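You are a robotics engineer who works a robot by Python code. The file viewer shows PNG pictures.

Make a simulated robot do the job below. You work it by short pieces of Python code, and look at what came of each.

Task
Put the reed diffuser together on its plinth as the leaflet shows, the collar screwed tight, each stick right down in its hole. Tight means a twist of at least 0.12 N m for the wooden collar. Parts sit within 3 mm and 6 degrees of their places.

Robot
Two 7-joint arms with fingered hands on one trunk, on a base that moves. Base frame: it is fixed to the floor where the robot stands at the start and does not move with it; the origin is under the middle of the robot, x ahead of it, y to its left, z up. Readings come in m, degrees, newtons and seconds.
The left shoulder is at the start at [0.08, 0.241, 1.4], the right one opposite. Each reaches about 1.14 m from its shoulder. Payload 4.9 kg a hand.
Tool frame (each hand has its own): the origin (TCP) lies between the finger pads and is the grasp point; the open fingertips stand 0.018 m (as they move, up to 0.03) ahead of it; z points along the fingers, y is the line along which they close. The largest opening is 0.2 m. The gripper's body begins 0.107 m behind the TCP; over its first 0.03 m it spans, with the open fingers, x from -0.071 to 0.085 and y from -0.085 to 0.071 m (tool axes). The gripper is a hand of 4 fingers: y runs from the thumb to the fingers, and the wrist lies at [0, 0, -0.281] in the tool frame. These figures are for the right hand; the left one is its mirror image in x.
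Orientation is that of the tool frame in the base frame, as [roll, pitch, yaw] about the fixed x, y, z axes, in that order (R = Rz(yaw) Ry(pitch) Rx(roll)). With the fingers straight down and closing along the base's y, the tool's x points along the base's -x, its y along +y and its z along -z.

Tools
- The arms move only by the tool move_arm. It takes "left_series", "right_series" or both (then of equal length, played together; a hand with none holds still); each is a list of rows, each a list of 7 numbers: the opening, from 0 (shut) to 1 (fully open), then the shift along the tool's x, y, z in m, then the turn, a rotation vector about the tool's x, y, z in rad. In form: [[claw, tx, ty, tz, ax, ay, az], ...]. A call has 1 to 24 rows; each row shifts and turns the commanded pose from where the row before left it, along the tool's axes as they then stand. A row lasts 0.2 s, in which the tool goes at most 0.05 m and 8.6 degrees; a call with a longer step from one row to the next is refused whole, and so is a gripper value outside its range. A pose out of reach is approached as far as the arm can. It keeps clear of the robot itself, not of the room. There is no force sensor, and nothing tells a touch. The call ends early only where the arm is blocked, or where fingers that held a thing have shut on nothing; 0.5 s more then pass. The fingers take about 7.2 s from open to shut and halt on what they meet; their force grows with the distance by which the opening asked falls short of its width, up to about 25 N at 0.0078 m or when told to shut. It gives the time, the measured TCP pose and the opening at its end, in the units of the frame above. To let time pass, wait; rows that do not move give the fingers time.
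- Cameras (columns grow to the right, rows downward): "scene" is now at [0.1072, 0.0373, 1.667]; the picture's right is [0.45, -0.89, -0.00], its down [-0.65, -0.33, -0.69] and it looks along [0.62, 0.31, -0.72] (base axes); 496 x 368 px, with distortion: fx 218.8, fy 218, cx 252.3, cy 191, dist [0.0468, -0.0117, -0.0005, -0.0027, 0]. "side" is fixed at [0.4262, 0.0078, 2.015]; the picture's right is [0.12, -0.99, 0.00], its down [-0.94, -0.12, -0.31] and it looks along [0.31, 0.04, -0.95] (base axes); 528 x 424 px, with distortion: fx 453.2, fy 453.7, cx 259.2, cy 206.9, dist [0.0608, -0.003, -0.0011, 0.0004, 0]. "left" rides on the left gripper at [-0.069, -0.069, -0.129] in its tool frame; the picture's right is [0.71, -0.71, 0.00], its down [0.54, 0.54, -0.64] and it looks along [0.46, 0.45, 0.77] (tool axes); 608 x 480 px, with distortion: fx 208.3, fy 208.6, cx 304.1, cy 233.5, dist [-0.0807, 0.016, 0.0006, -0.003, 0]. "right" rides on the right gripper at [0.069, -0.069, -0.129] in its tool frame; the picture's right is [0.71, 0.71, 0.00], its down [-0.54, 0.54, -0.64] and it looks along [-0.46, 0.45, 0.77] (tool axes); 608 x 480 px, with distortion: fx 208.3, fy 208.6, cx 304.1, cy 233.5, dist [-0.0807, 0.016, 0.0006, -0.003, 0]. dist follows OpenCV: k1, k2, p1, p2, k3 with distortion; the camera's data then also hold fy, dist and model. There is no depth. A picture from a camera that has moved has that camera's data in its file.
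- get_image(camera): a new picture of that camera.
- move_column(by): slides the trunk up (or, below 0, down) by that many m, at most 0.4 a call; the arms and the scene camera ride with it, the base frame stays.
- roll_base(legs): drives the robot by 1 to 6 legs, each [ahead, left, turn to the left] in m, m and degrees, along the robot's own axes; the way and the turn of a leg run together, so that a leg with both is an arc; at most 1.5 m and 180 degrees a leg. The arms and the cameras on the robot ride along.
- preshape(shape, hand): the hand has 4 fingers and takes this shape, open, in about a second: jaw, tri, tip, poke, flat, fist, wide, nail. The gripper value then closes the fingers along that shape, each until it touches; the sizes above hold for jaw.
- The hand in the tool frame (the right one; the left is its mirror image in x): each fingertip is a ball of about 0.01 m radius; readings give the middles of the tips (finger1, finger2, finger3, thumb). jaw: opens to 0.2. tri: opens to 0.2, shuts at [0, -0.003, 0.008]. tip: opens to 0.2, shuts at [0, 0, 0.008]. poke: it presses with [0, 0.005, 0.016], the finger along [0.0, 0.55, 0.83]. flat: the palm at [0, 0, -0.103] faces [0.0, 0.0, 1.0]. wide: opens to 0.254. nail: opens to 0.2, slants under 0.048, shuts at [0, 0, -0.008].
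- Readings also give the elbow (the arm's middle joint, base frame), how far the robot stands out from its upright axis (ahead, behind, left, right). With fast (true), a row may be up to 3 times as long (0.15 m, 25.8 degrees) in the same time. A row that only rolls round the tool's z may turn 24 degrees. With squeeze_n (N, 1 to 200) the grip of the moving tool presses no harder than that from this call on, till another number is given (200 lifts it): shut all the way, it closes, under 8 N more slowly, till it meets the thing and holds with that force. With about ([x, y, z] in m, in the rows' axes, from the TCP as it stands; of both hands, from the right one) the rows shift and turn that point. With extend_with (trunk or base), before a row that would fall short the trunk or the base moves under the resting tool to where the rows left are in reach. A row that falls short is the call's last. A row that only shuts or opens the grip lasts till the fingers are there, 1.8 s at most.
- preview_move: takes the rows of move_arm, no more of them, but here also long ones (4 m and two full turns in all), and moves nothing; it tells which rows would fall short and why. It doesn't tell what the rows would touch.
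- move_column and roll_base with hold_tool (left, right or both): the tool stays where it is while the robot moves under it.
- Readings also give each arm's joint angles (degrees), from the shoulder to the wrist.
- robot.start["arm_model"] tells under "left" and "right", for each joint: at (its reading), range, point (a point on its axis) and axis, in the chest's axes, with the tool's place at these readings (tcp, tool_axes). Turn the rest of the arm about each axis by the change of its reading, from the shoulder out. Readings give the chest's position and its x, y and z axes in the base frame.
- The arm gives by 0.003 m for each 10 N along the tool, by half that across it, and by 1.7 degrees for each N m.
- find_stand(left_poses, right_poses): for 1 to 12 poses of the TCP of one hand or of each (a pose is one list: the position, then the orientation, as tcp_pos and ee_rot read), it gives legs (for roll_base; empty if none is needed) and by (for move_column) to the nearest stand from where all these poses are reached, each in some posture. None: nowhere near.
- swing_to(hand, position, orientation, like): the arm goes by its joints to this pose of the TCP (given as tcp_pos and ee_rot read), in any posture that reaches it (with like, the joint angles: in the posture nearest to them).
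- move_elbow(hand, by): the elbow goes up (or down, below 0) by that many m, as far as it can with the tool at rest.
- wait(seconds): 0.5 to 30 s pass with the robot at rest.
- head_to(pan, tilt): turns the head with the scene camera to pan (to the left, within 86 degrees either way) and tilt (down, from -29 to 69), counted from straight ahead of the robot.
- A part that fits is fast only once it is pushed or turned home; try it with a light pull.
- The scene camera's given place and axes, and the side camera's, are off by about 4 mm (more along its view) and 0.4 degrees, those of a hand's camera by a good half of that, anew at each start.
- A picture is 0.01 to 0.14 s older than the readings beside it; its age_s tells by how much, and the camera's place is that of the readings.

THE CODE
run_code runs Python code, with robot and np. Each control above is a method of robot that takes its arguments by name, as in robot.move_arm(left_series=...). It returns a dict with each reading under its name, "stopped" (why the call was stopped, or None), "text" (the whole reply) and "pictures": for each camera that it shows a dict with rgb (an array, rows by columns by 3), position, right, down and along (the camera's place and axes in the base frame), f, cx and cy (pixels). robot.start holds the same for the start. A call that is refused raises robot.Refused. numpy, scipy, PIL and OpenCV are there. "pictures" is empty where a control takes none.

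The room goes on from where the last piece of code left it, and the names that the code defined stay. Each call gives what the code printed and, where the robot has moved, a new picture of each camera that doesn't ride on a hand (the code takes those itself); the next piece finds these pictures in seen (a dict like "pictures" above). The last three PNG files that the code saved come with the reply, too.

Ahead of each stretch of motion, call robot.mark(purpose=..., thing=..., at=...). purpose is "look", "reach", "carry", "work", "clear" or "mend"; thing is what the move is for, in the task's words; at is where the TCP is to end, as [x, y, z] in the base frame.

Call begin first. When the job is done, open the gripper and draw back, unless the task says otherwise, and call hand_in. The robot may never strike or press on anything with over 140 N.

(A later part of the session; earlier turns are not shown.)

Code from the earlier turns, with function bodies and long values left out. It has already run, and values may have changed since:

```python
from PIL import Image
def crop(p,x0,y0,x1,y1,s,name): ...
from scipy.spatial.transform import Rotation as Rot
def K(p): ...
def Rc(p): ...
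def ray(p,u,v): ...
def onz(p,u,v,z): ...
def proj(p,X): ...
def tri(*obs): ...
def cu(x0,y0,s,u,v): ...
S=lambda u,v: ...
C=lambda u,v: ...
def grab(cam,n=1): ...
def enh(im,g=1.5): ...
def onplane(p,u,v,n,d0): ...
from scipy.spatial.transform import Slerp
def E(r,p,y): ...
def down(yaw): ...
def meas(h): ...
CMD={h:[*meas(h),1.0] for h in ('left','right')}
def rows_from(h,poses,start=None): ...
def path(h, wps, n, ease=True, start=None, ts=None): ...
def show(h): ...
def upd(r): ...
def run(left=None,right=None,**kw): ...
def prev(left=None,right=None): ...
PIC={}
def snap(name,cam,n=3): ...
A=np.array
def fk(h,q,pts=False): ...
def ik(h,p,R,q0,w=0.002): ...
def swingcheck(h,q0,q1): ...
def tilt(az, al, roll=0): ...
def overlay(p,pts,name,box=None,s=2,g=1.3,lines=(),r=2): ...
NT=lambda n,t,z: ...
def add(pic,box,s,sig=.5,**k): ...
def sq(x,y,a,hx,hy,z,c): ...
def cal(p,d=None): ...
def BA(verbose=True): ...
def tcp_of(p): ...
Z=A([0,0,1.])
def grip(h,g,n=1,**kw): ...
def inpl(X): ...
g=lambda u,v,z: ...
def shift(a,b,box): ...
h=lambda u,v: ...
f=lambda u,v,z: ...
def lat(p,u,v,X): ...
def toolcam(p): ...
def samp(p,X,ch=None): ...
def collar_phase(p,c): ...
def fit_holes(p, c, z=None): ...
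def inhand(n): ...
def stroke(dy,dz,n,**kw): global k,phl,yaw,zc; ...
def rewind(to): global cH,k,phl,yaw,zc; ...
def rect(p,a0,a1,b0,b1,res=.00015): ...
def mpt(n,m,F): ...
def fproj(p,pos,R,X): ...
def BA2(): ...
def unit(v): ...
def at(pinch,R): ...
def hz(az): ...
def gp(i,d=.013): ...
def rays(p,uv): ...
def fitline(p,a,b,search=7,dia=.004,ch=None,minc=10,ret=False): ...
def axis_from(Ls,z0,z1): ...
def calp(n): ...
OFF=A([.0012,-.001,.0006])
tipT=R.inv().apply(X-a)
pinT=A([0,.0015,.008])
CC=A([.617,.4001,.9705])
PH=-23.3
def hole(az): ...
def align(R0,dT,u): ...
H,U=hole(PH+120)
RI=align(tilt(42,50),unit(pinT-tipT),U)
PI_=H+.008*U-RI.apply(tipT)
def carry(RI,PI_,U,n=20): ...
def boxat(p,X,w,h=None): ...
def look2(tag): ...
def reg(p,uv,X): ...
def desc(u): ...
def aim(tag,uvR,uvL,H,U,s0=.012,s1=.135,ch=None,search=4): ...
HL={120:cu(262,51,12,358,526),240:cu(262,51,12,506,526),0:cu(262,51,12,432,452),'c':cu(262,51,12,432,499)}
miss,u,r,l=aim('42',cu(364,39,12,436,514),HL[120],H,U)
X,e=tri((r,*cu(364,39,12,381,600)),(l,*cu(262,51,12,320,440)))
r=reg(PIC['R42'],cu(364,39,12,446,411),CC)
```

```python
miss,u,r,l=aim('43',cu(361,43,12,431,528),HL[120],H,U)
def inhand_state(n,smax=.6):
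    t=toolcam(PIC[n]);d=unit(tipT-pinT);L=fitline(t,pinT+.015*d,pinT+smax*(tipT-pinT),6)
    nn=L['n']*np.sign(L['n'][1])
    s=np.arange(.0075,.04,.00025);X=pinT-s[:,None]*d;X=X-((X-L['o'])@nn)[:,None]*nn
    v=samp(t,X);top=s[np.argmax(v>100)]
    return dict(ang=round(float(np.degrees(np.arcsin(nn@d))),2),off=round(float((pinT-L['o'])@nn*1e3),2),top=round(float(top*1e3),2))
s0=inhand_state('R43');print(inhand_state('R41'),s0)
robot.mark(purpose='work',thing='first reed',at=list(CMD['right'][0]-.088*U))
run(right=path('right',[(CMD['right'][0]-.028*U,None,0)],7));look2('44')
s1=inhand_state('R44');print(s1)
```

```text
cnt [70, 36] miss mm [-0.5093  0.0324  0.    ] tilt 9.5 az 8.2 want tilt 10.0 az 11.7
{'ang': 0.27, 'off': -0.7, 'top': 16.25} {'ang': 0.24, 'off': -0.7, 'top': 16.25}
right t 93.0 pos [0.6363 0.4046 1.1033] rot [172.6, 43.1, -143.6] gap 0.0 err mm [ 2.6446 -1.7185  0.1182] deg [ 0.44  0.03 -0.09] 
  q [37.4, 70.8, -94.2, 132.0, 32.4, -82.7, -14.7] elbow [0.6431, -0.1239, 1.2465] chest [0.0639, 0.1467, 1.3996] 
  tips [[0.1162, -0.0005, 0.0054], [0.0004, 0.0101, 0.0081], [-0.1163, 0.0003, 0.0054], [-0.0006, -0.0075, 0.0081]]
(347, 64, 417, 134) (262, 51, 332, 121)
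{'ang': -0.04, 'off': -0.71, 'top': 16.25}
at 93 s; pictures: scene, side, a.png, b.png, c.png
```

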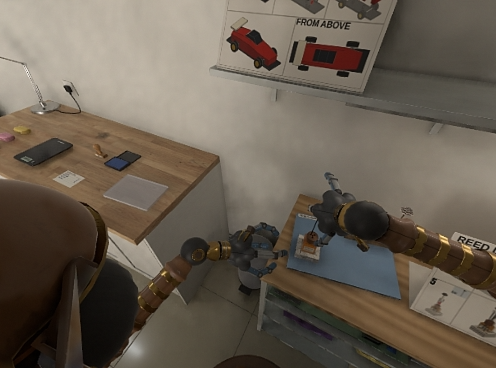

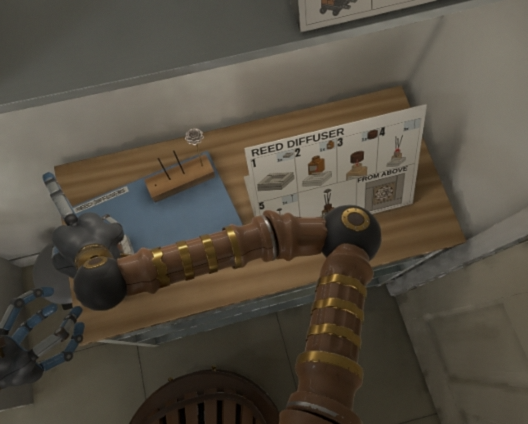

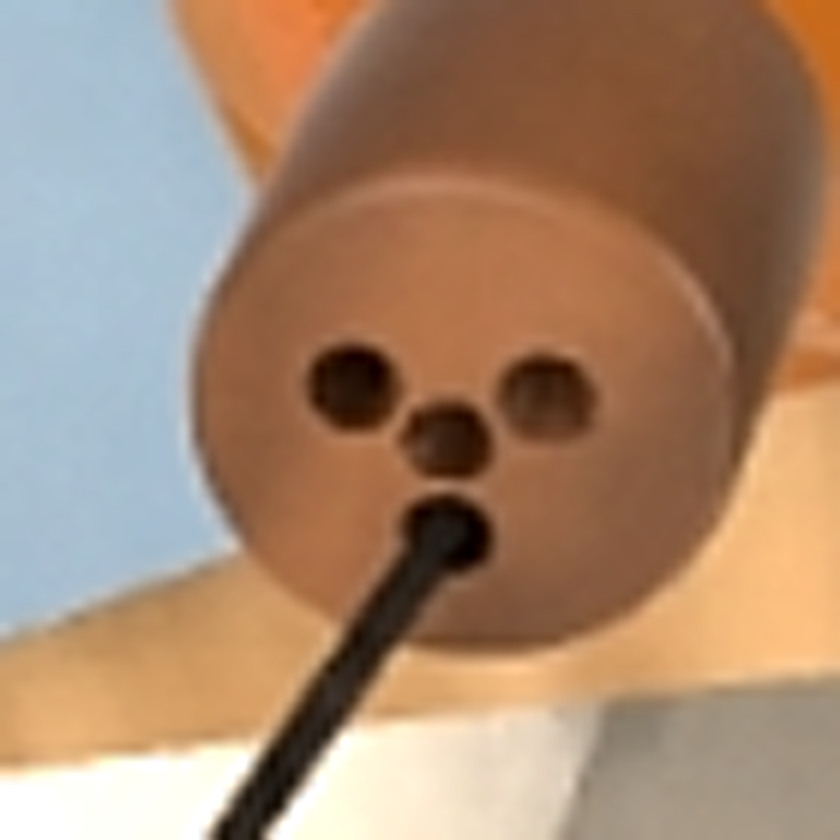

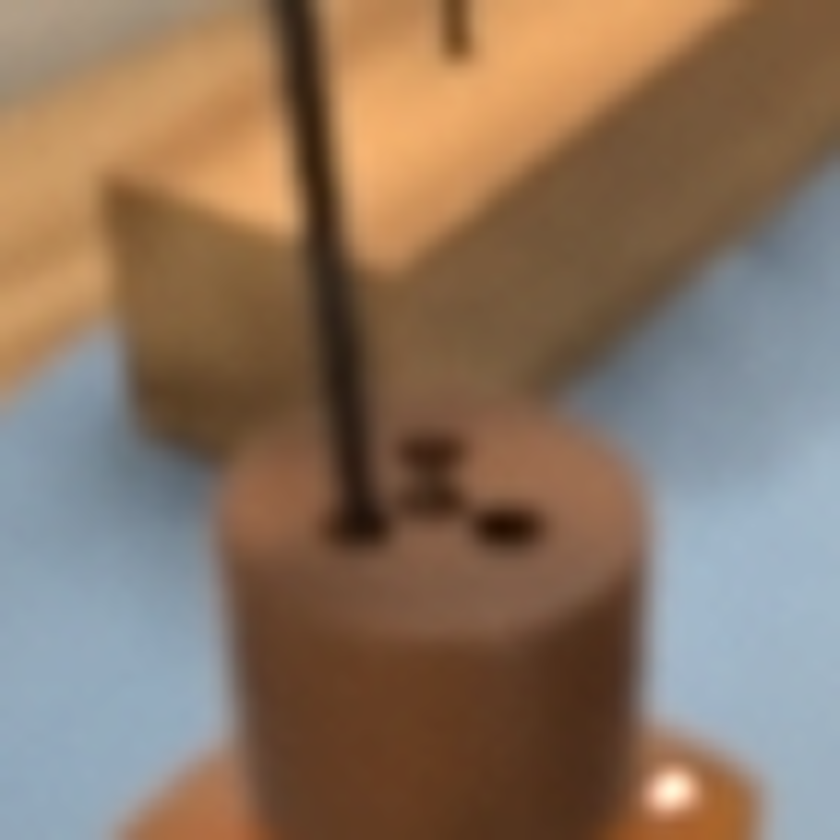

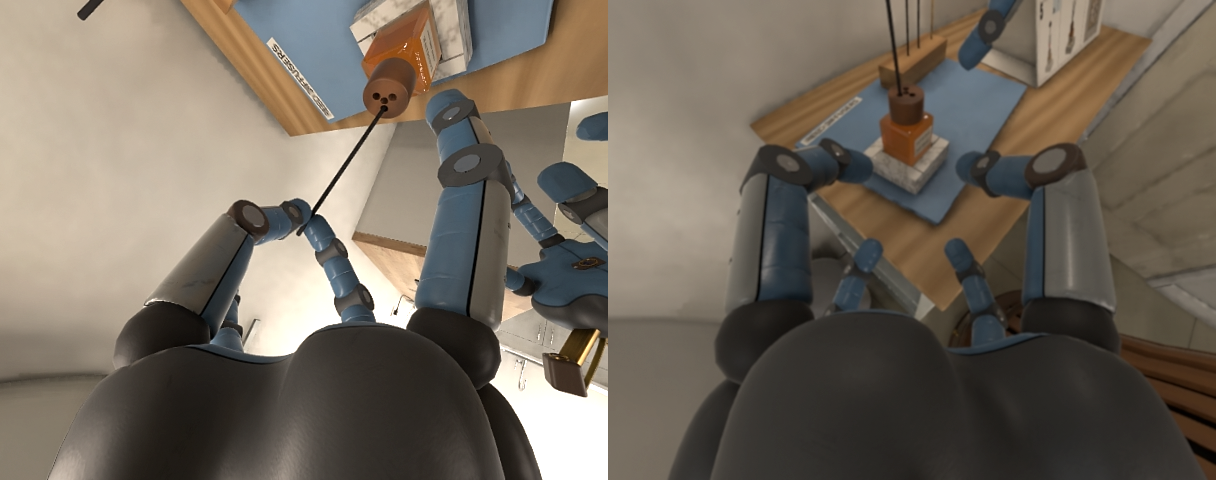

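```python
def depth(n):
    a,R=tcp_of(PIC[n]);a=(a+A(PIC[n]['st']['right_tcp_pos']))/2;return float((H-(a+R.apply(tipT)))@U*1e3)
run(right=path('right',[(CMD['right'][0]-.061*U,None,0)],10));look2('45')
print(inhand_state('R45',.38),depth('R43'),depth('R45'))
```

```text
right t 95.5 pos [0.6239 0.4043 1.0437] rot [172.6, 43.1, -143.6] gap 0.0 err mm [0.6171 0.1295 0.5915] deg [ 0.44  0.03 -0.09] 
  q [38.7, 66.4, -101.1, 130.7, 24.7, -80.0, -14.0] elbow [0.6243, -0.1309, 1.2114] chest [0.0636, 0.1466, 1.3996] 
  tips [[0.1162, -0.0005, 0.0054], [0.0004, 0.0101, 0.0081], [-0.1145, 0.0003, 0.0059], [-0.0006, -0.0075, 0.0081]]
(314, 113, 384, 183) (262, 51, 332, 121)
{'ang': 0.35, 'off': -0.64, 'top': 16.5} -3.1518489996638737 85.30143955999304
at 96 s; pictures: scene, side, a.png, b.png, c.png
```

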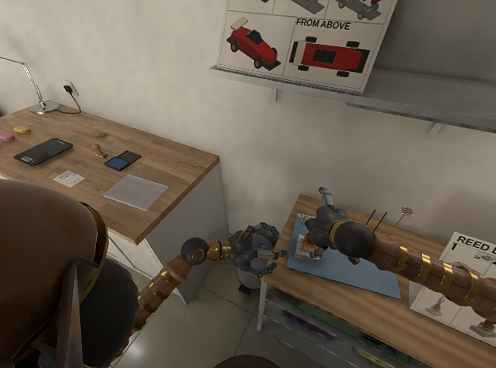

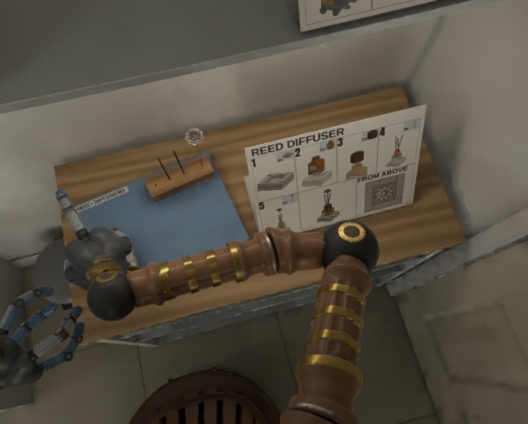

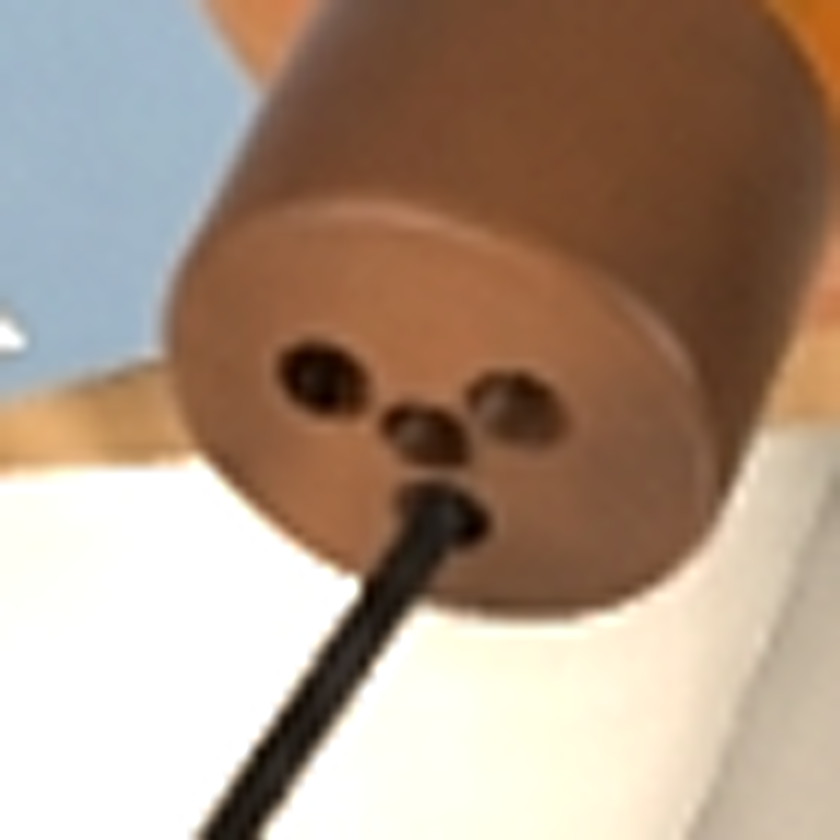

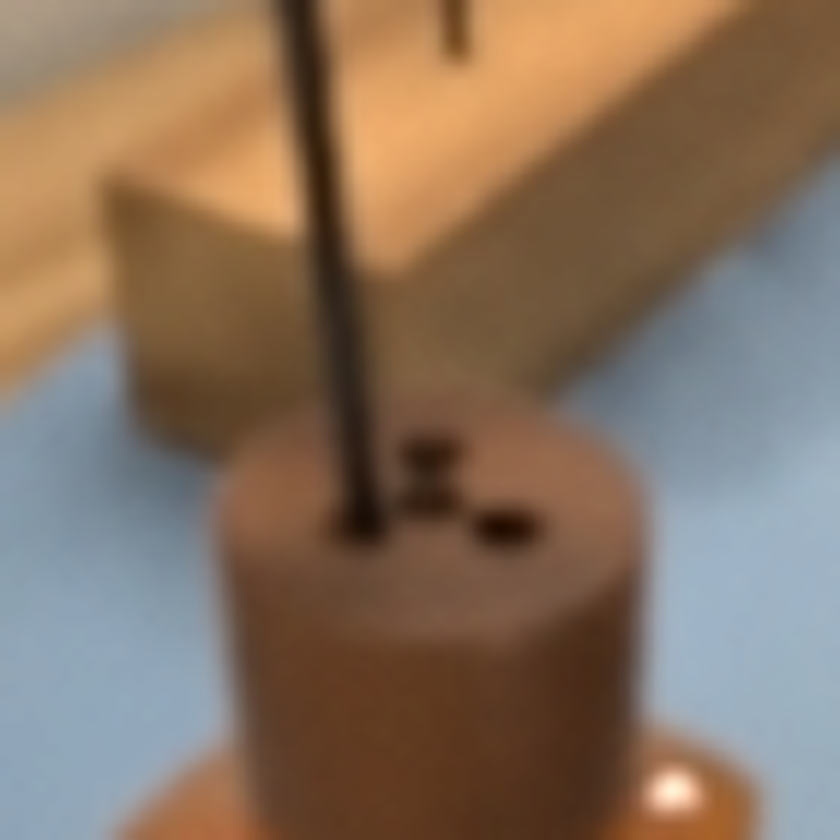

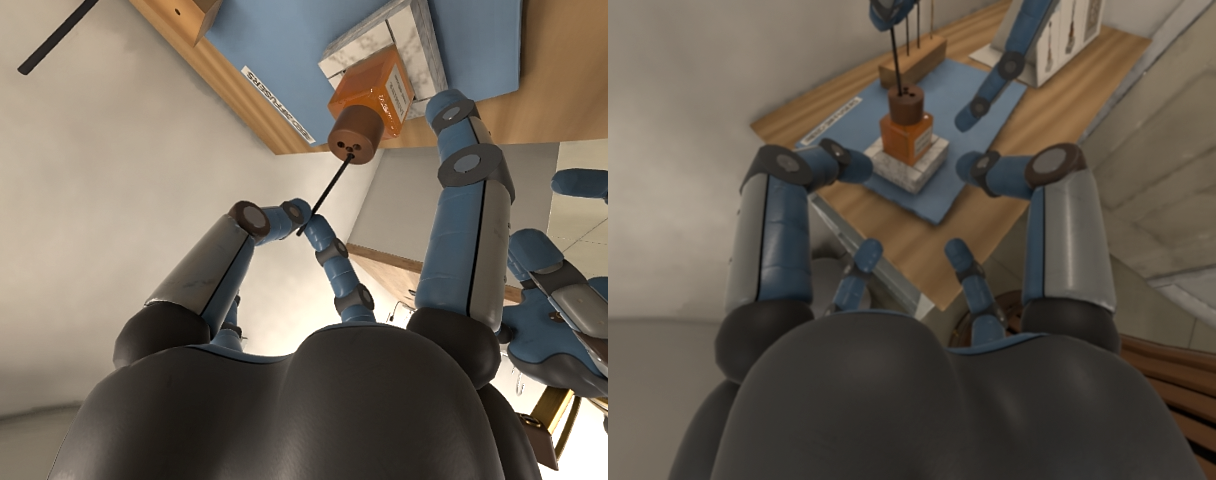

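```python
run(right=path('right',[(CMD['right'][0]-.004*U,None,0)],3));look2('46')
print(inhand_state('R46',.38),depth('R46'))
print('collar in R',shift('R45','R46',(332,132,372,152)),'finger in L',shift('L45','L46',(262,2,305,30)),'collar in L',shift('L44','L46',(292,85,320,120)))
```

```text
right t 96.6 pos [0.624  0.4055 1.0389] rot [172.7, 42.9, -143.6] gap 0.0 err mm [ 1.3973  1.4704 -0.2693] deg [ 0.26  0.15 -0.16] 
  q [38.8, 66.1, -101.6, 130.5, 24.2, -79.8, -13.9] elbow [0.622, -0.1293, 1.2107] chest [0.0639, 0.1467, 1.3995] 
  tips [[0.1162, -0.0005, 0.0054], [0.0004, 0.0085, 0.0072], [-0.1145, 0.0003, 0.0059], [0.0004, -0.0068, 0.0082]]
(310, 117, 380, 187) (262, 51, 332, 121)
{'ang': 3.36, 'off': -4.66, 'top': 20.5} 90.01929256425323
Traceback (most recent call last):
  File "code47", line 4, in <module>
    print('collar in R',shift('R45','R46',(332,132,372,152)),'finger in L',shift('L45','L46',(262,2,305,30)),'collar in L',shift('L44','L46',(292,85,320,120)))
                        ~~~~~^^^^^^^^^^^^^^^^^^^^^^^^^^^^^^^
  File "code21", line 10, in shift
    W=np.float32([[1,0,x0],[0,1,y0]]);cc,W=cv2.findTransformECC(ga[y0:y1,x0:x1],gb,W,cv2.MOTION_TRANSLATION,(3,100,1e-6),None,1);return round(cc,3),W[:,2]-[x0,y0]
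                                           ~~~~~~~~~~~~~~~~~~~~^^^^^^^^^^^^^^^^^^^^^^^^^^^^^^^^^^^^^^^^^^^^^^^^^^^^^^^^^^^^^^^^^
cv2.error: OpenCV(4.12.0) /io/opencv/modules/video/src/ecc.cpp:589: error: (-7:Iterations do not converge) The algorithm stopped before its convergence. The correlation is going to be minimized. Images may be uncorrelated or non-overlapped in function 'findTransformECC'
at 97 s; pictures: scene, side, a.png, b.png, c.png
```

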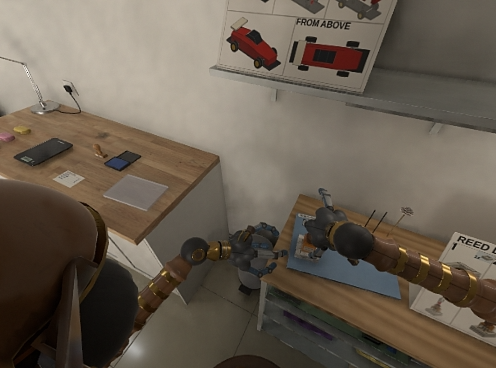

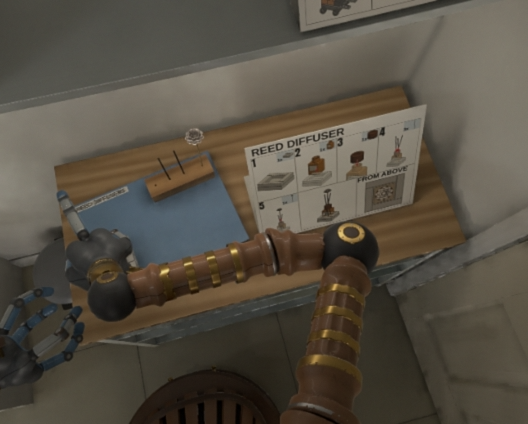

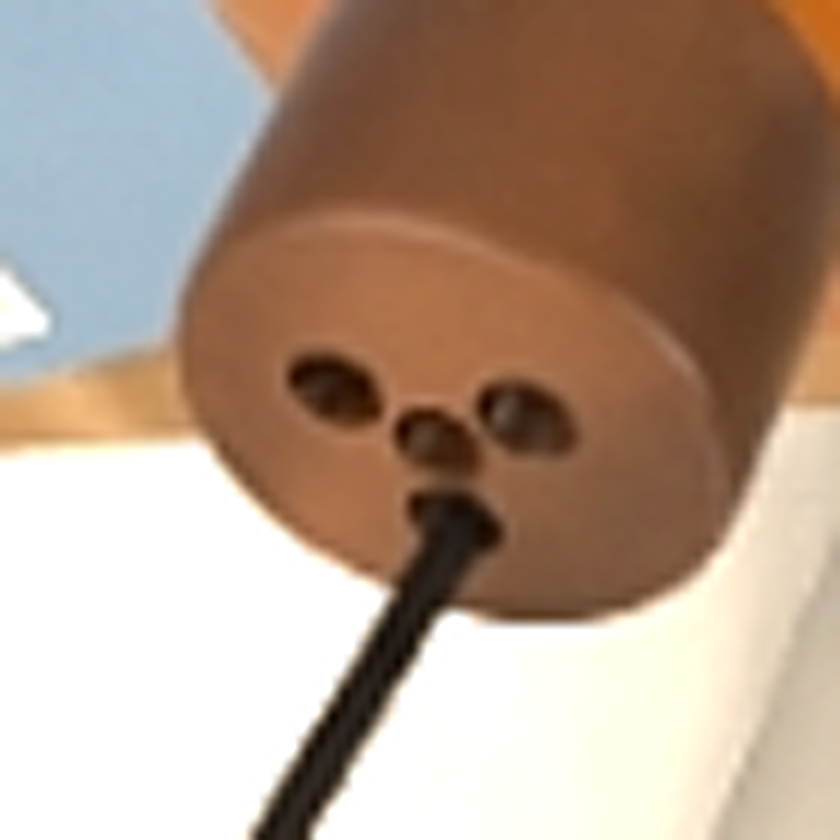

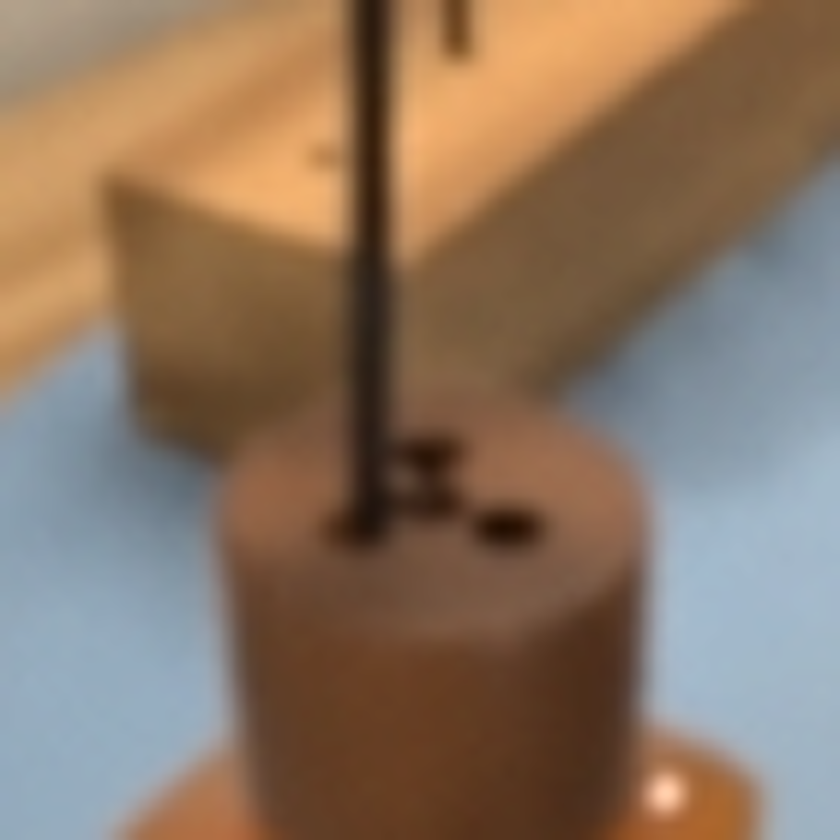

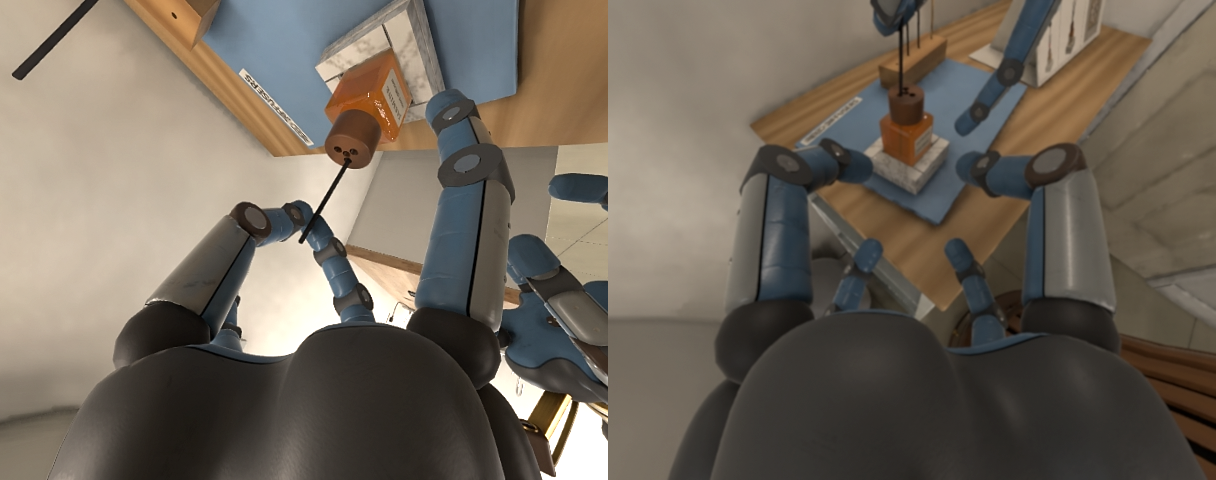

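```python
U2=unit(U+A([-.09,-.08,0]))
miss,u,r,l=aim('46',cu(310,117,12,455,521),HL[120],H,U2,.006,.06,search=6)
overlay(PIC['R46'],[],'a.png',(270,50,430,260),5,1.4)
overlay(PIC['L46'],[],'b.png',(230,0,380,200),5,1.8)
```

```text
cnt [68, 68] miss mm [-0.9291 -0.7288  0.    ] tilt 6.1 az -52.6 want tilt 5.3 az -29.2
at 97 s; pictures: a.png, b.png
```

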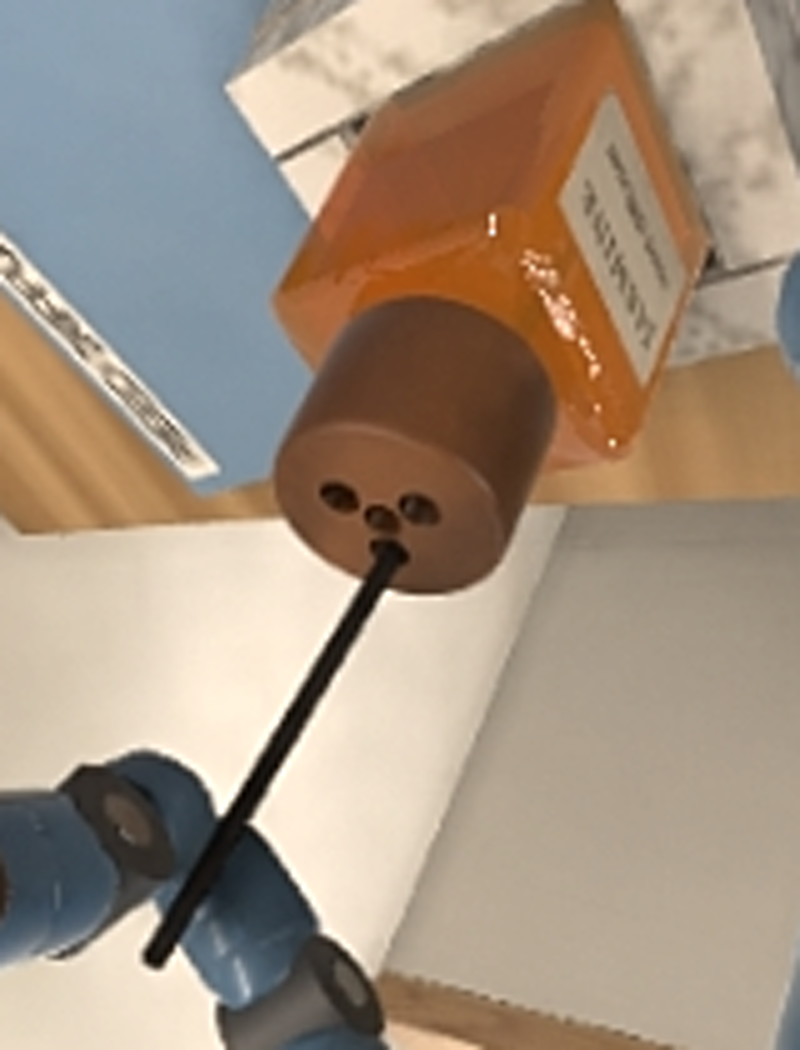

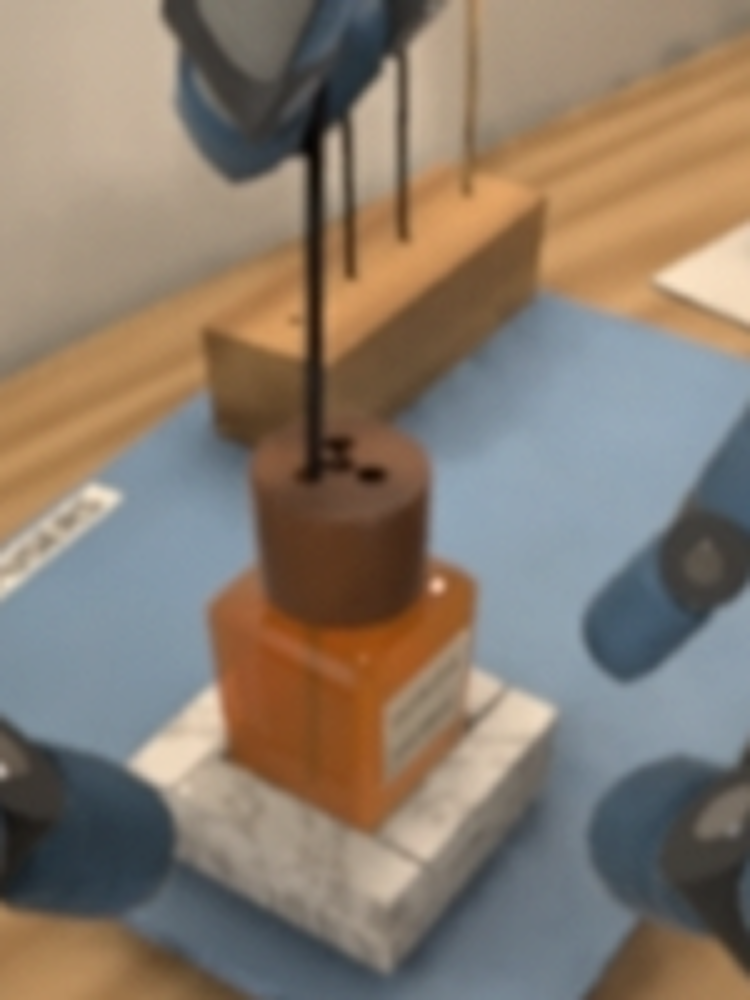

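```python
robot.mark(purpose='mend',thing='first reed',at=list(CMD['right'][0]+.005*U))
SEAT1=(CMD['right'][0]+.004*U,CMD['right'][1])
grip('right',.08,1);look2('47')
```

```text
right t 97.7 pos [0.624  0.4055 1.0394] rot [172.7, 43.0, -143.6] gap 0.016 err mm [1.3973 1.4704 0.2307] deg [ 0.32  0.07 -0.16] 
  q [38.8, 66.1, -101.6, 130.5, 24.2, -79.8, -13.9] elbow [0.622, -0.1293, 1.2107] chest [0.0637, 0.1467, 1.3996] 
  tips [[0.143, -0.0006, -0.0112], [0.0, 0.0172, 0.008], [-0.144, 0.0001, -0.0123], [0.0005, -0.0174, 0.0083]]
(310, 116, 380, 186) (262, 51, 332, 121)
at 98 s; pictures: scene, side, a.png, b.png, c.png
```

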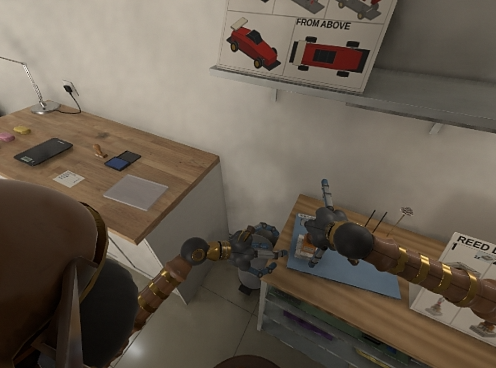

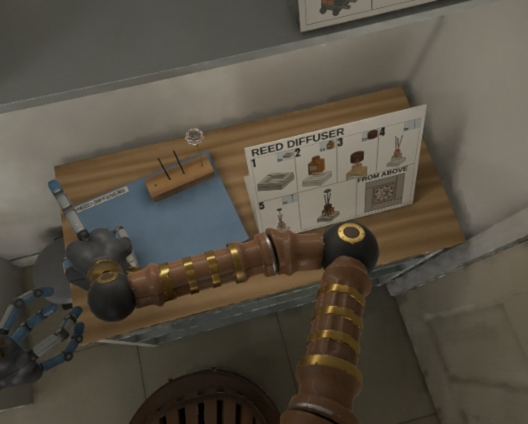

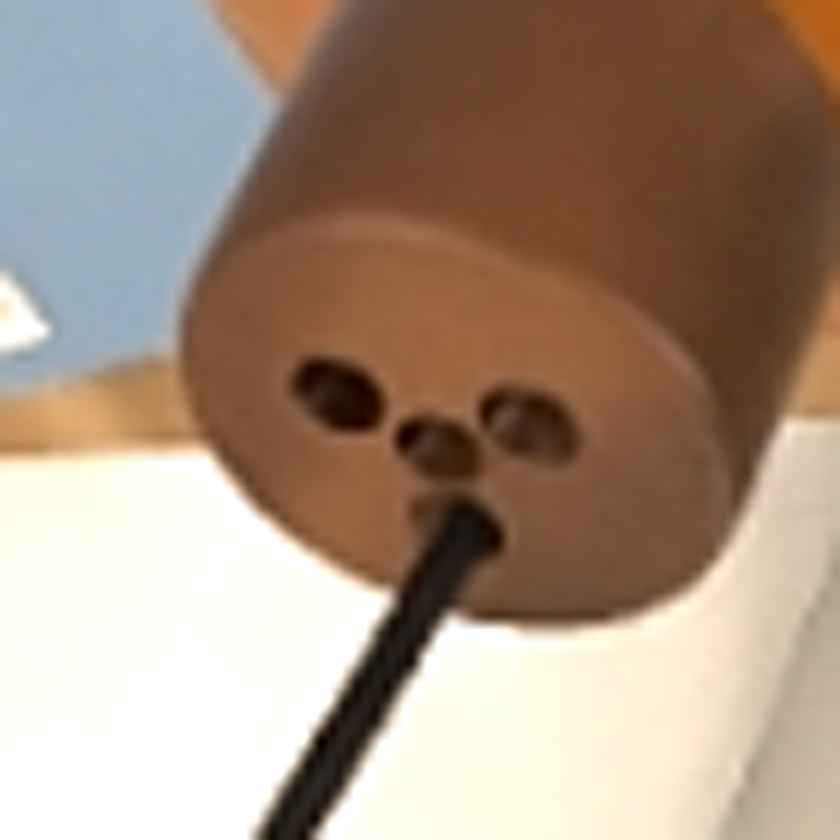

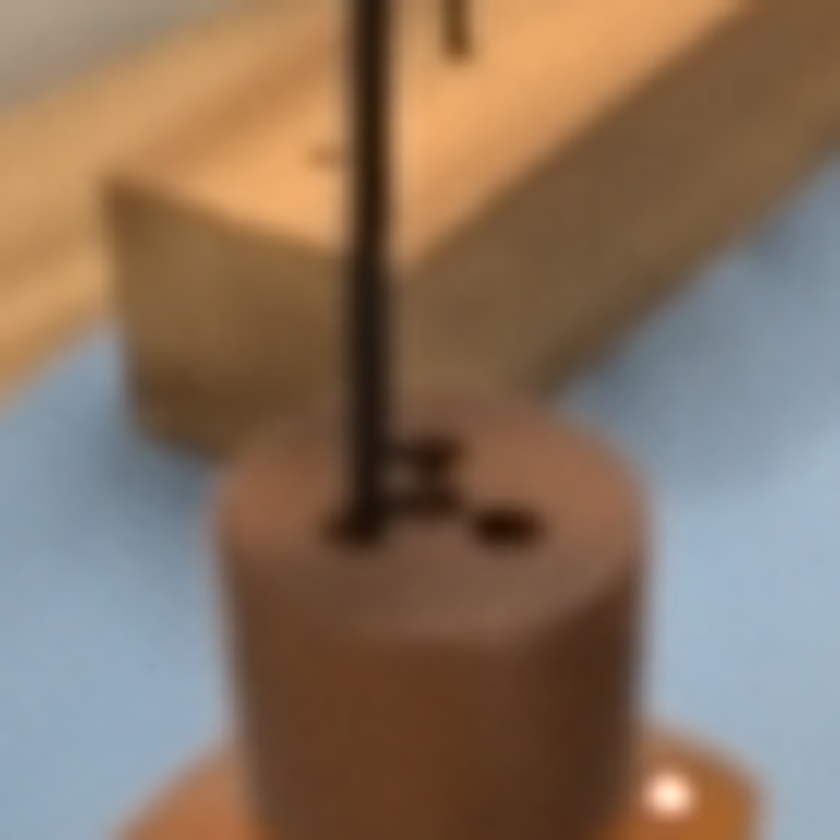

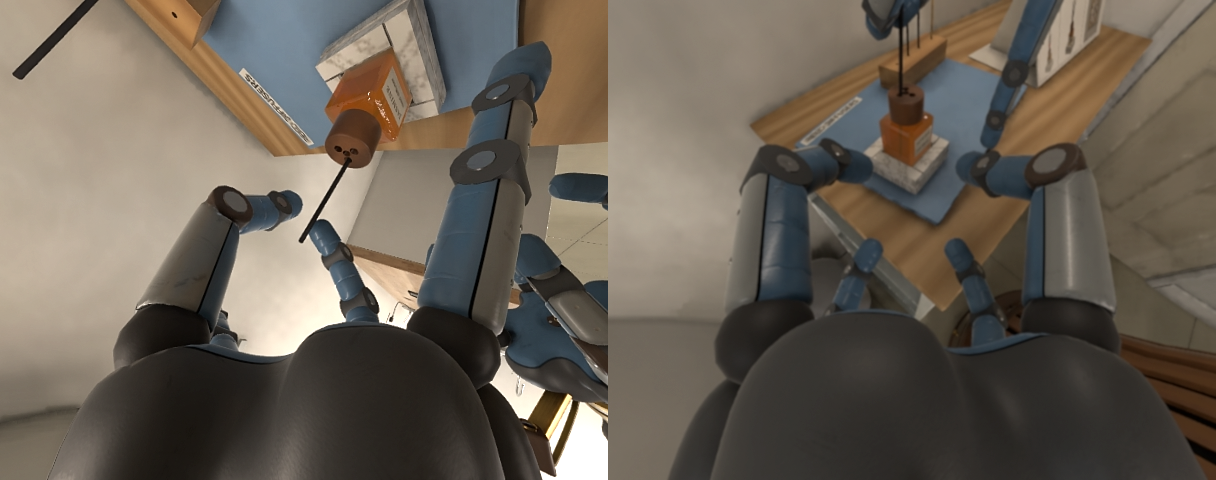

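```python
def hole(az): return CC+.0082*hz(az), unit(Z*np.cos(np.radians(10))+np.sin(np.radians(10))*hz(az-83))
H,U=hole(PH+120)
miss,u,r,l=aim('47',cu(310,116,12,457,528),HL[120],H,u,.006,.06,search=4)
def tcp_reg(r,n):
    a,R=tcp_of(PIC[n]);return a+r['position']-cal(PIC[n])['position'],R
a,R=tcp_reg(r,'R47');pin_now=a+R.apply(pinT);pin_t=H+miss+.069*u
print('shift',(pin_t-pin_now)*1e3,R.inv().apply(pin_t-pin_now)*1e3)
o,d=ray(r,300.5,243.5);s=np.linalg.lstsq(np.c_[u,-d],o-H-miss,rcond=None)[0];print('length above collar',s[0])
Rn=align(CMD['right'][1],unit(pinT-tipT),u)
pc=CMD['right'][0]+CMD['right'][1].apply(pinT)+(pin_t-pin_now)
run(right=path('right',[(pc-Rn.apply(pinT),Rn,.08)],5));look2('48')
print(inhand_state('R48',.38))
```

```text
cnt [70, 68] miss mm [-0.9246 -0.6347  0.    ] tilt 6.1 az -52.1 want tilt 6.1 az -52.6
shift [-7.0795 -7.0983  5.1955] [  3.6888  -0.1546 -10.6708]
length above collar 0.08642753784587505
right t 99.2 pos [0.6157 0.3961 1.0427] rot [170.2, 52.0, -146.3] gap 0.016 err mm [ 0.8151 -0.2652 -0.6992] deg [ 0.1  -0.3  -0.04] 
  q [42.4, 63.6, -108.0, 134.3, 9.1, -78.3, -10.0] elbow [0.603, -0.1532, 1.1888] chest [0.0636, 0.1466, 1.3995] 
  tips [[0.143, -0.0006, -0.0112], [0.0, 0.0172, 0.008], [-0.1441, 0.0007, -0.0112], [0.0005, -0.0174, 0.0083]]
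(313, 115, 383, 185) (262, 51, 332, 121)
{'ang': -0.28, 'off': -0.4, 'top': 17.75}
at 99 s; pictures: scene, side, a.png, b.png, c.png
```

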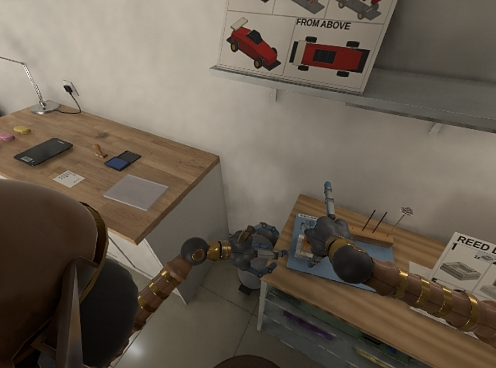

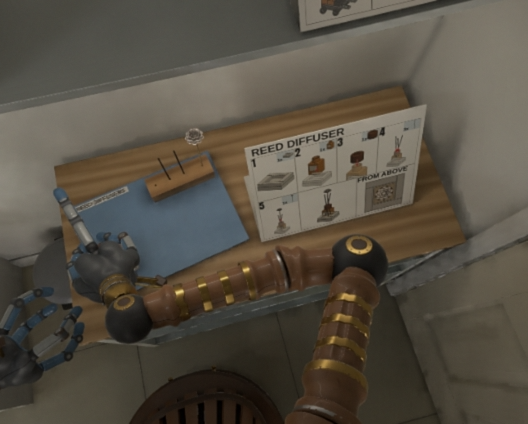

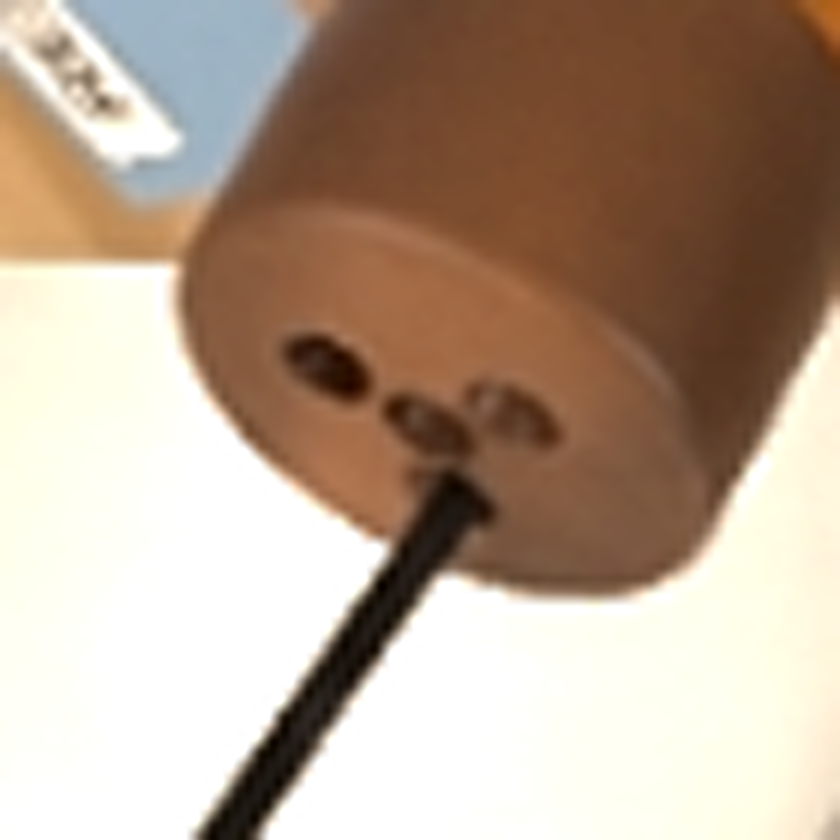

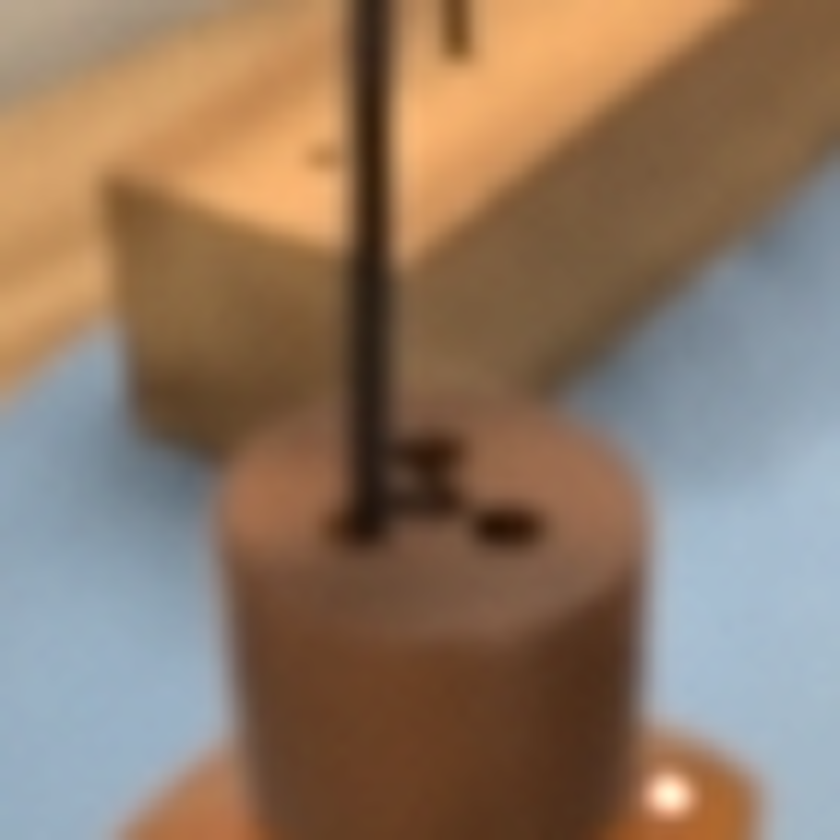

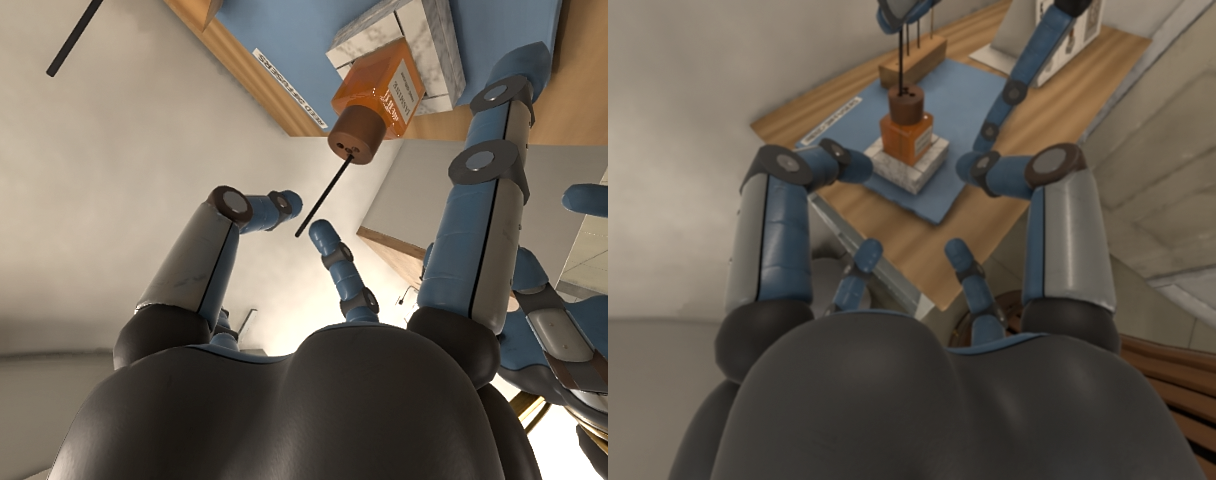

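```python
grip('right',0,1,squeeze_n=8);snap('R49','right',2);s=inhand_state('R49',.38);print(s)
assert abs(s['off'])<2.5
c,R0=CMD['right'][:2];piv=c+R0.apply(pinT)-.0687*u
rv=(align(Rot.identity(),u,U)).as_rotvec();ps=[]
for f_,lift in [(0,.002),(.05,.005),(.25,.006),(.5,.006),(.75,.006),(.95,.005),(1,.0025),(1,.0002)]:
    Q=Rot.from_rotvec(rv*f_);ps.append((piv-miss*f_+Q.apply(c-piv+lift*u),Q*R0,0))
run(right=ps);look2('50');print(inhand_state('R50',.38),depth('R50'))
```

```text
right t 100.3 pos [0.6159 0.396  1.0425] rot [170.2, 52.0, -146.3] gap 0.0008 err mm [ 1.0151 -0.3652 -0.8992] deg [ 0.1  -0.3  -0.04] 
  q [42.4, 63.6, -108.0, 134.3, 9.2, -78.3, -10.0] elbow [0.603, -0.1532, 1.1888] chest [0.0636, 0.1465, 1.3995] 
  tips [[0.1418, 0.0005, -0.0101], [0.0005, 0.0088, 0.0077], [-0.1397, 0.0004, -0.0073], [-0.0001, -0.0084, 0.0074]]
{'ang': -0.53, 'off': -0.03, 'top': 18.25}
right t 102.2 pos [0.6234 0.4052 1.0434] rot [173.4, 43.1, -143.4] gap 0.0 err mm [-0.1693 -1.0117 -0.536 ] deg [ 0.31 -0.24 -0.47] 
  q [38.1, 66.7, -101.0, 130.5, 24.7, -80.7, -13.7] elbow [0.6285, -0.1252, 1.2117] chest [0.0637, 0.1467, 1.3995] 
  tips [[0.1271, 0.0002, 0.0003], [-0.0001, 0.0101, 0.0075], [-0.1271, 0.0, -0.0008], [-0.0001, -0.0084, 0.0074]]
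(313, 112, 383, 182) (262, 51, 332, 121)
{'ang': -0.45, 'off': -0.24, 'top': 18.0} 85.34506812599469
at 102 s; pictures: scene, side, a.png, b.png, c.png
```

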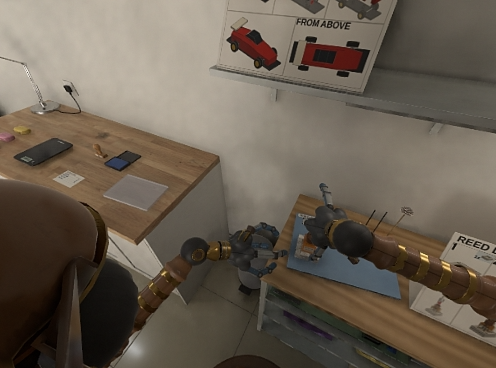

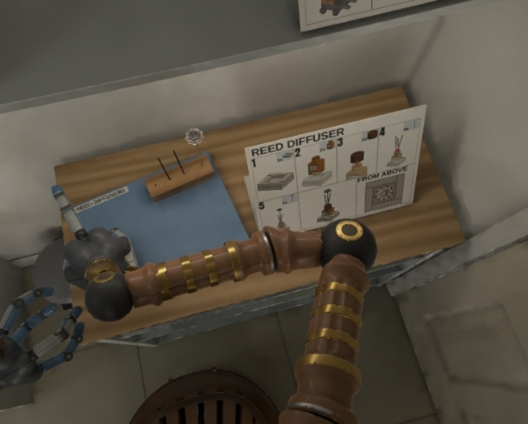

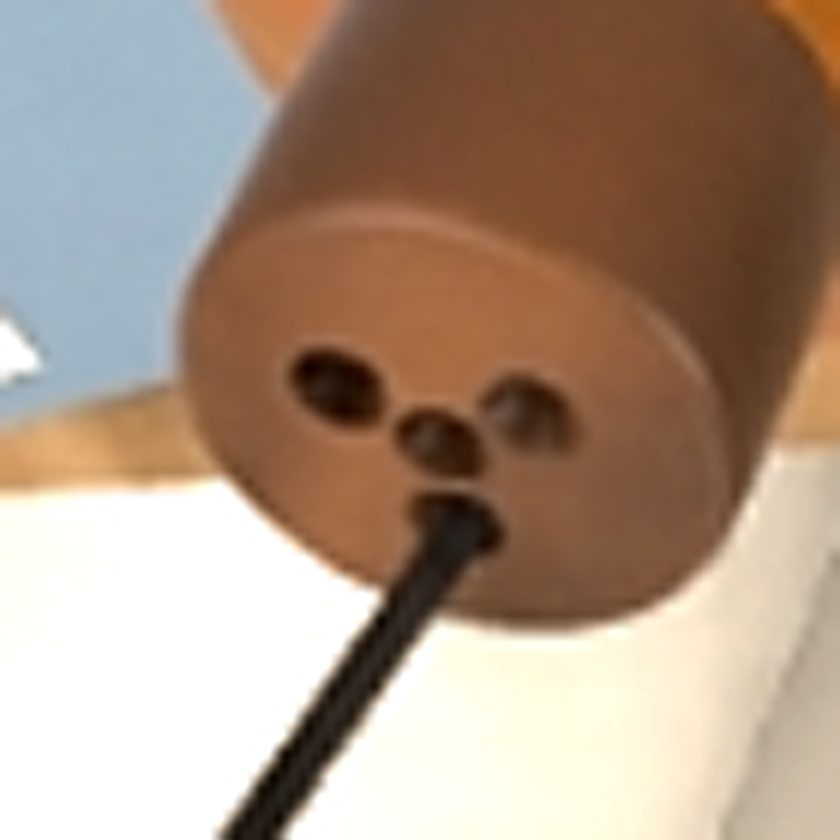

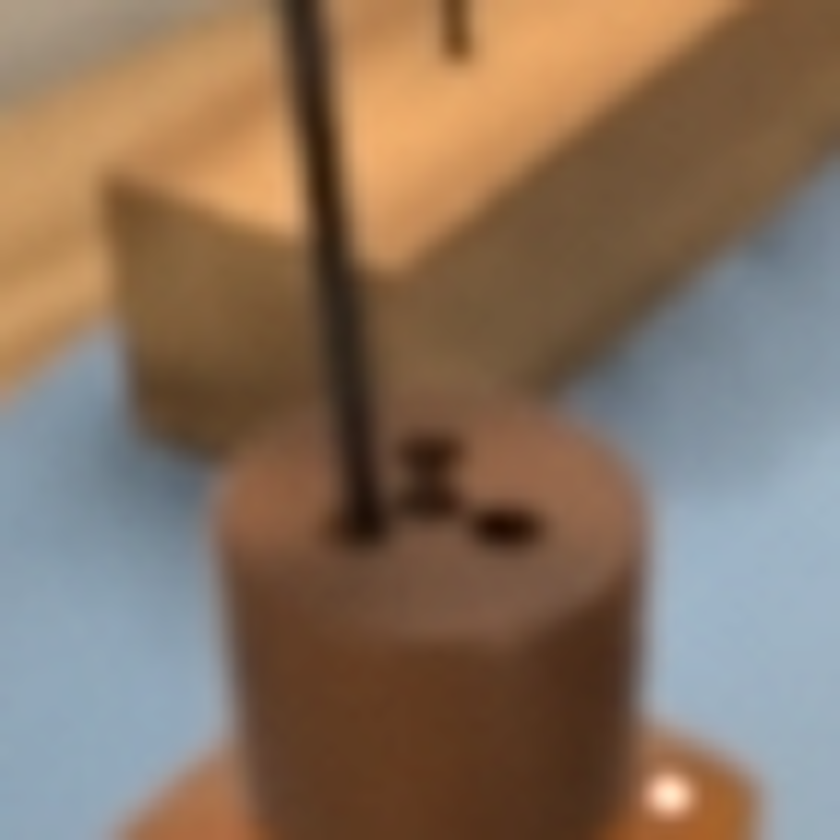

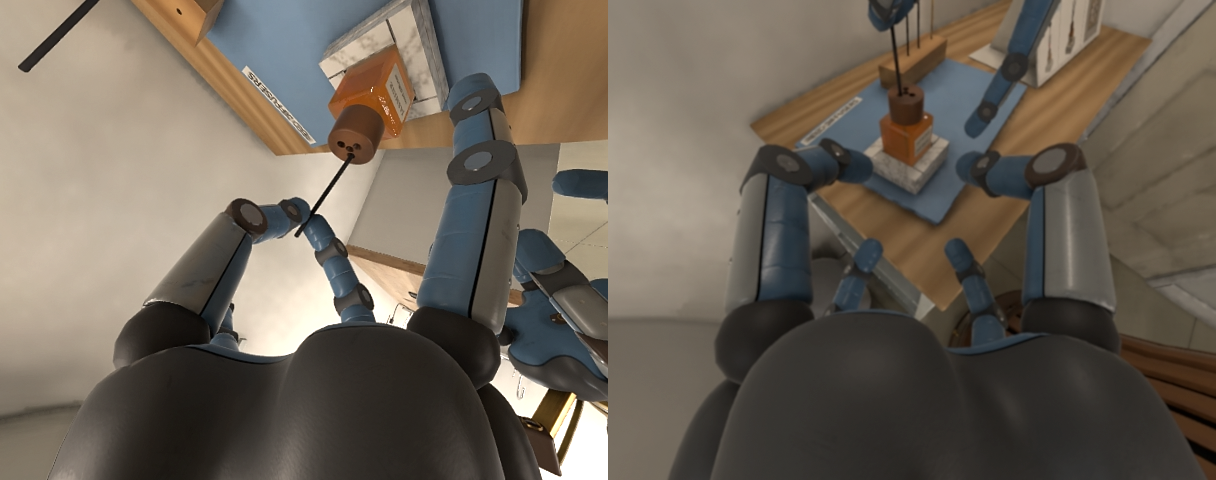

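```python
uvh=cu(313,112,12,456,524)
miss,u,r,l=aim('50',uvh,HL[120],H,U,.006,.055)
def toplen(r,H,miss,u):
    s=np.arange(.075,.11,.0002);v=samp(r,H+miss+s[:,None]*u);return s[np.argmax(v>100)]*1e3
if np.degrees(np.arccos(u@U))<1.5:
    robot.mark(purpose='clear',thing='first reed',at=list(CMD['right'][0]+.04*U))
    grip('right',.08,1);look2('51')
    miss,u,r,l=aim('51',uvh,HL[120],H,U,.006,.055);print(toplen(r,H,miss,u),inhand_state('R51',.38),np.degrees(np.arccos(u@U)))
```

```text
cnt [70, 70] miss mm [-0.9186 -0.6012  0.    ] tilt 9.6 az 6.2 want tilt 10.0 az 13.7
right t 103.7 pos [0.6233 0.4052 1.0434] rot [173.4, 43.1, -143.4] gap 0.0148 err mm [-0.2693 -1.0117 -0.536 ] deg [ 0.31 -0.24 -0.47] 
  q [38.1, 66.7, -101.0, 130.5, 24.7, -80.7, -13.7] elbow [0.6285, -0.1252, 1.2117] chest [0.0637, 0.1467, 1.3995] 
  tips [[0.1459, 0.0002, -0.0134], [0.0003, 0.0177, 0.0079], [-0.1451, -0.0003, -0.0119], [-0.0001, -0.0169, 0.0077]]
(313, 112, 383, 182) (262, 51, 332, 121)
cnt [70, 70] miss mm [ 0.0301 -0.3455  0.    ] tilt 9.0 az 3.5 want tilt 10.0 az 13.7
85.40000000000029 {'ang': -0.07, 'off': 0.07, 'top': 16.25} 1.9750366099925933
at 104 s; pictures: scene, side, a.png, b.png, c.png
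```

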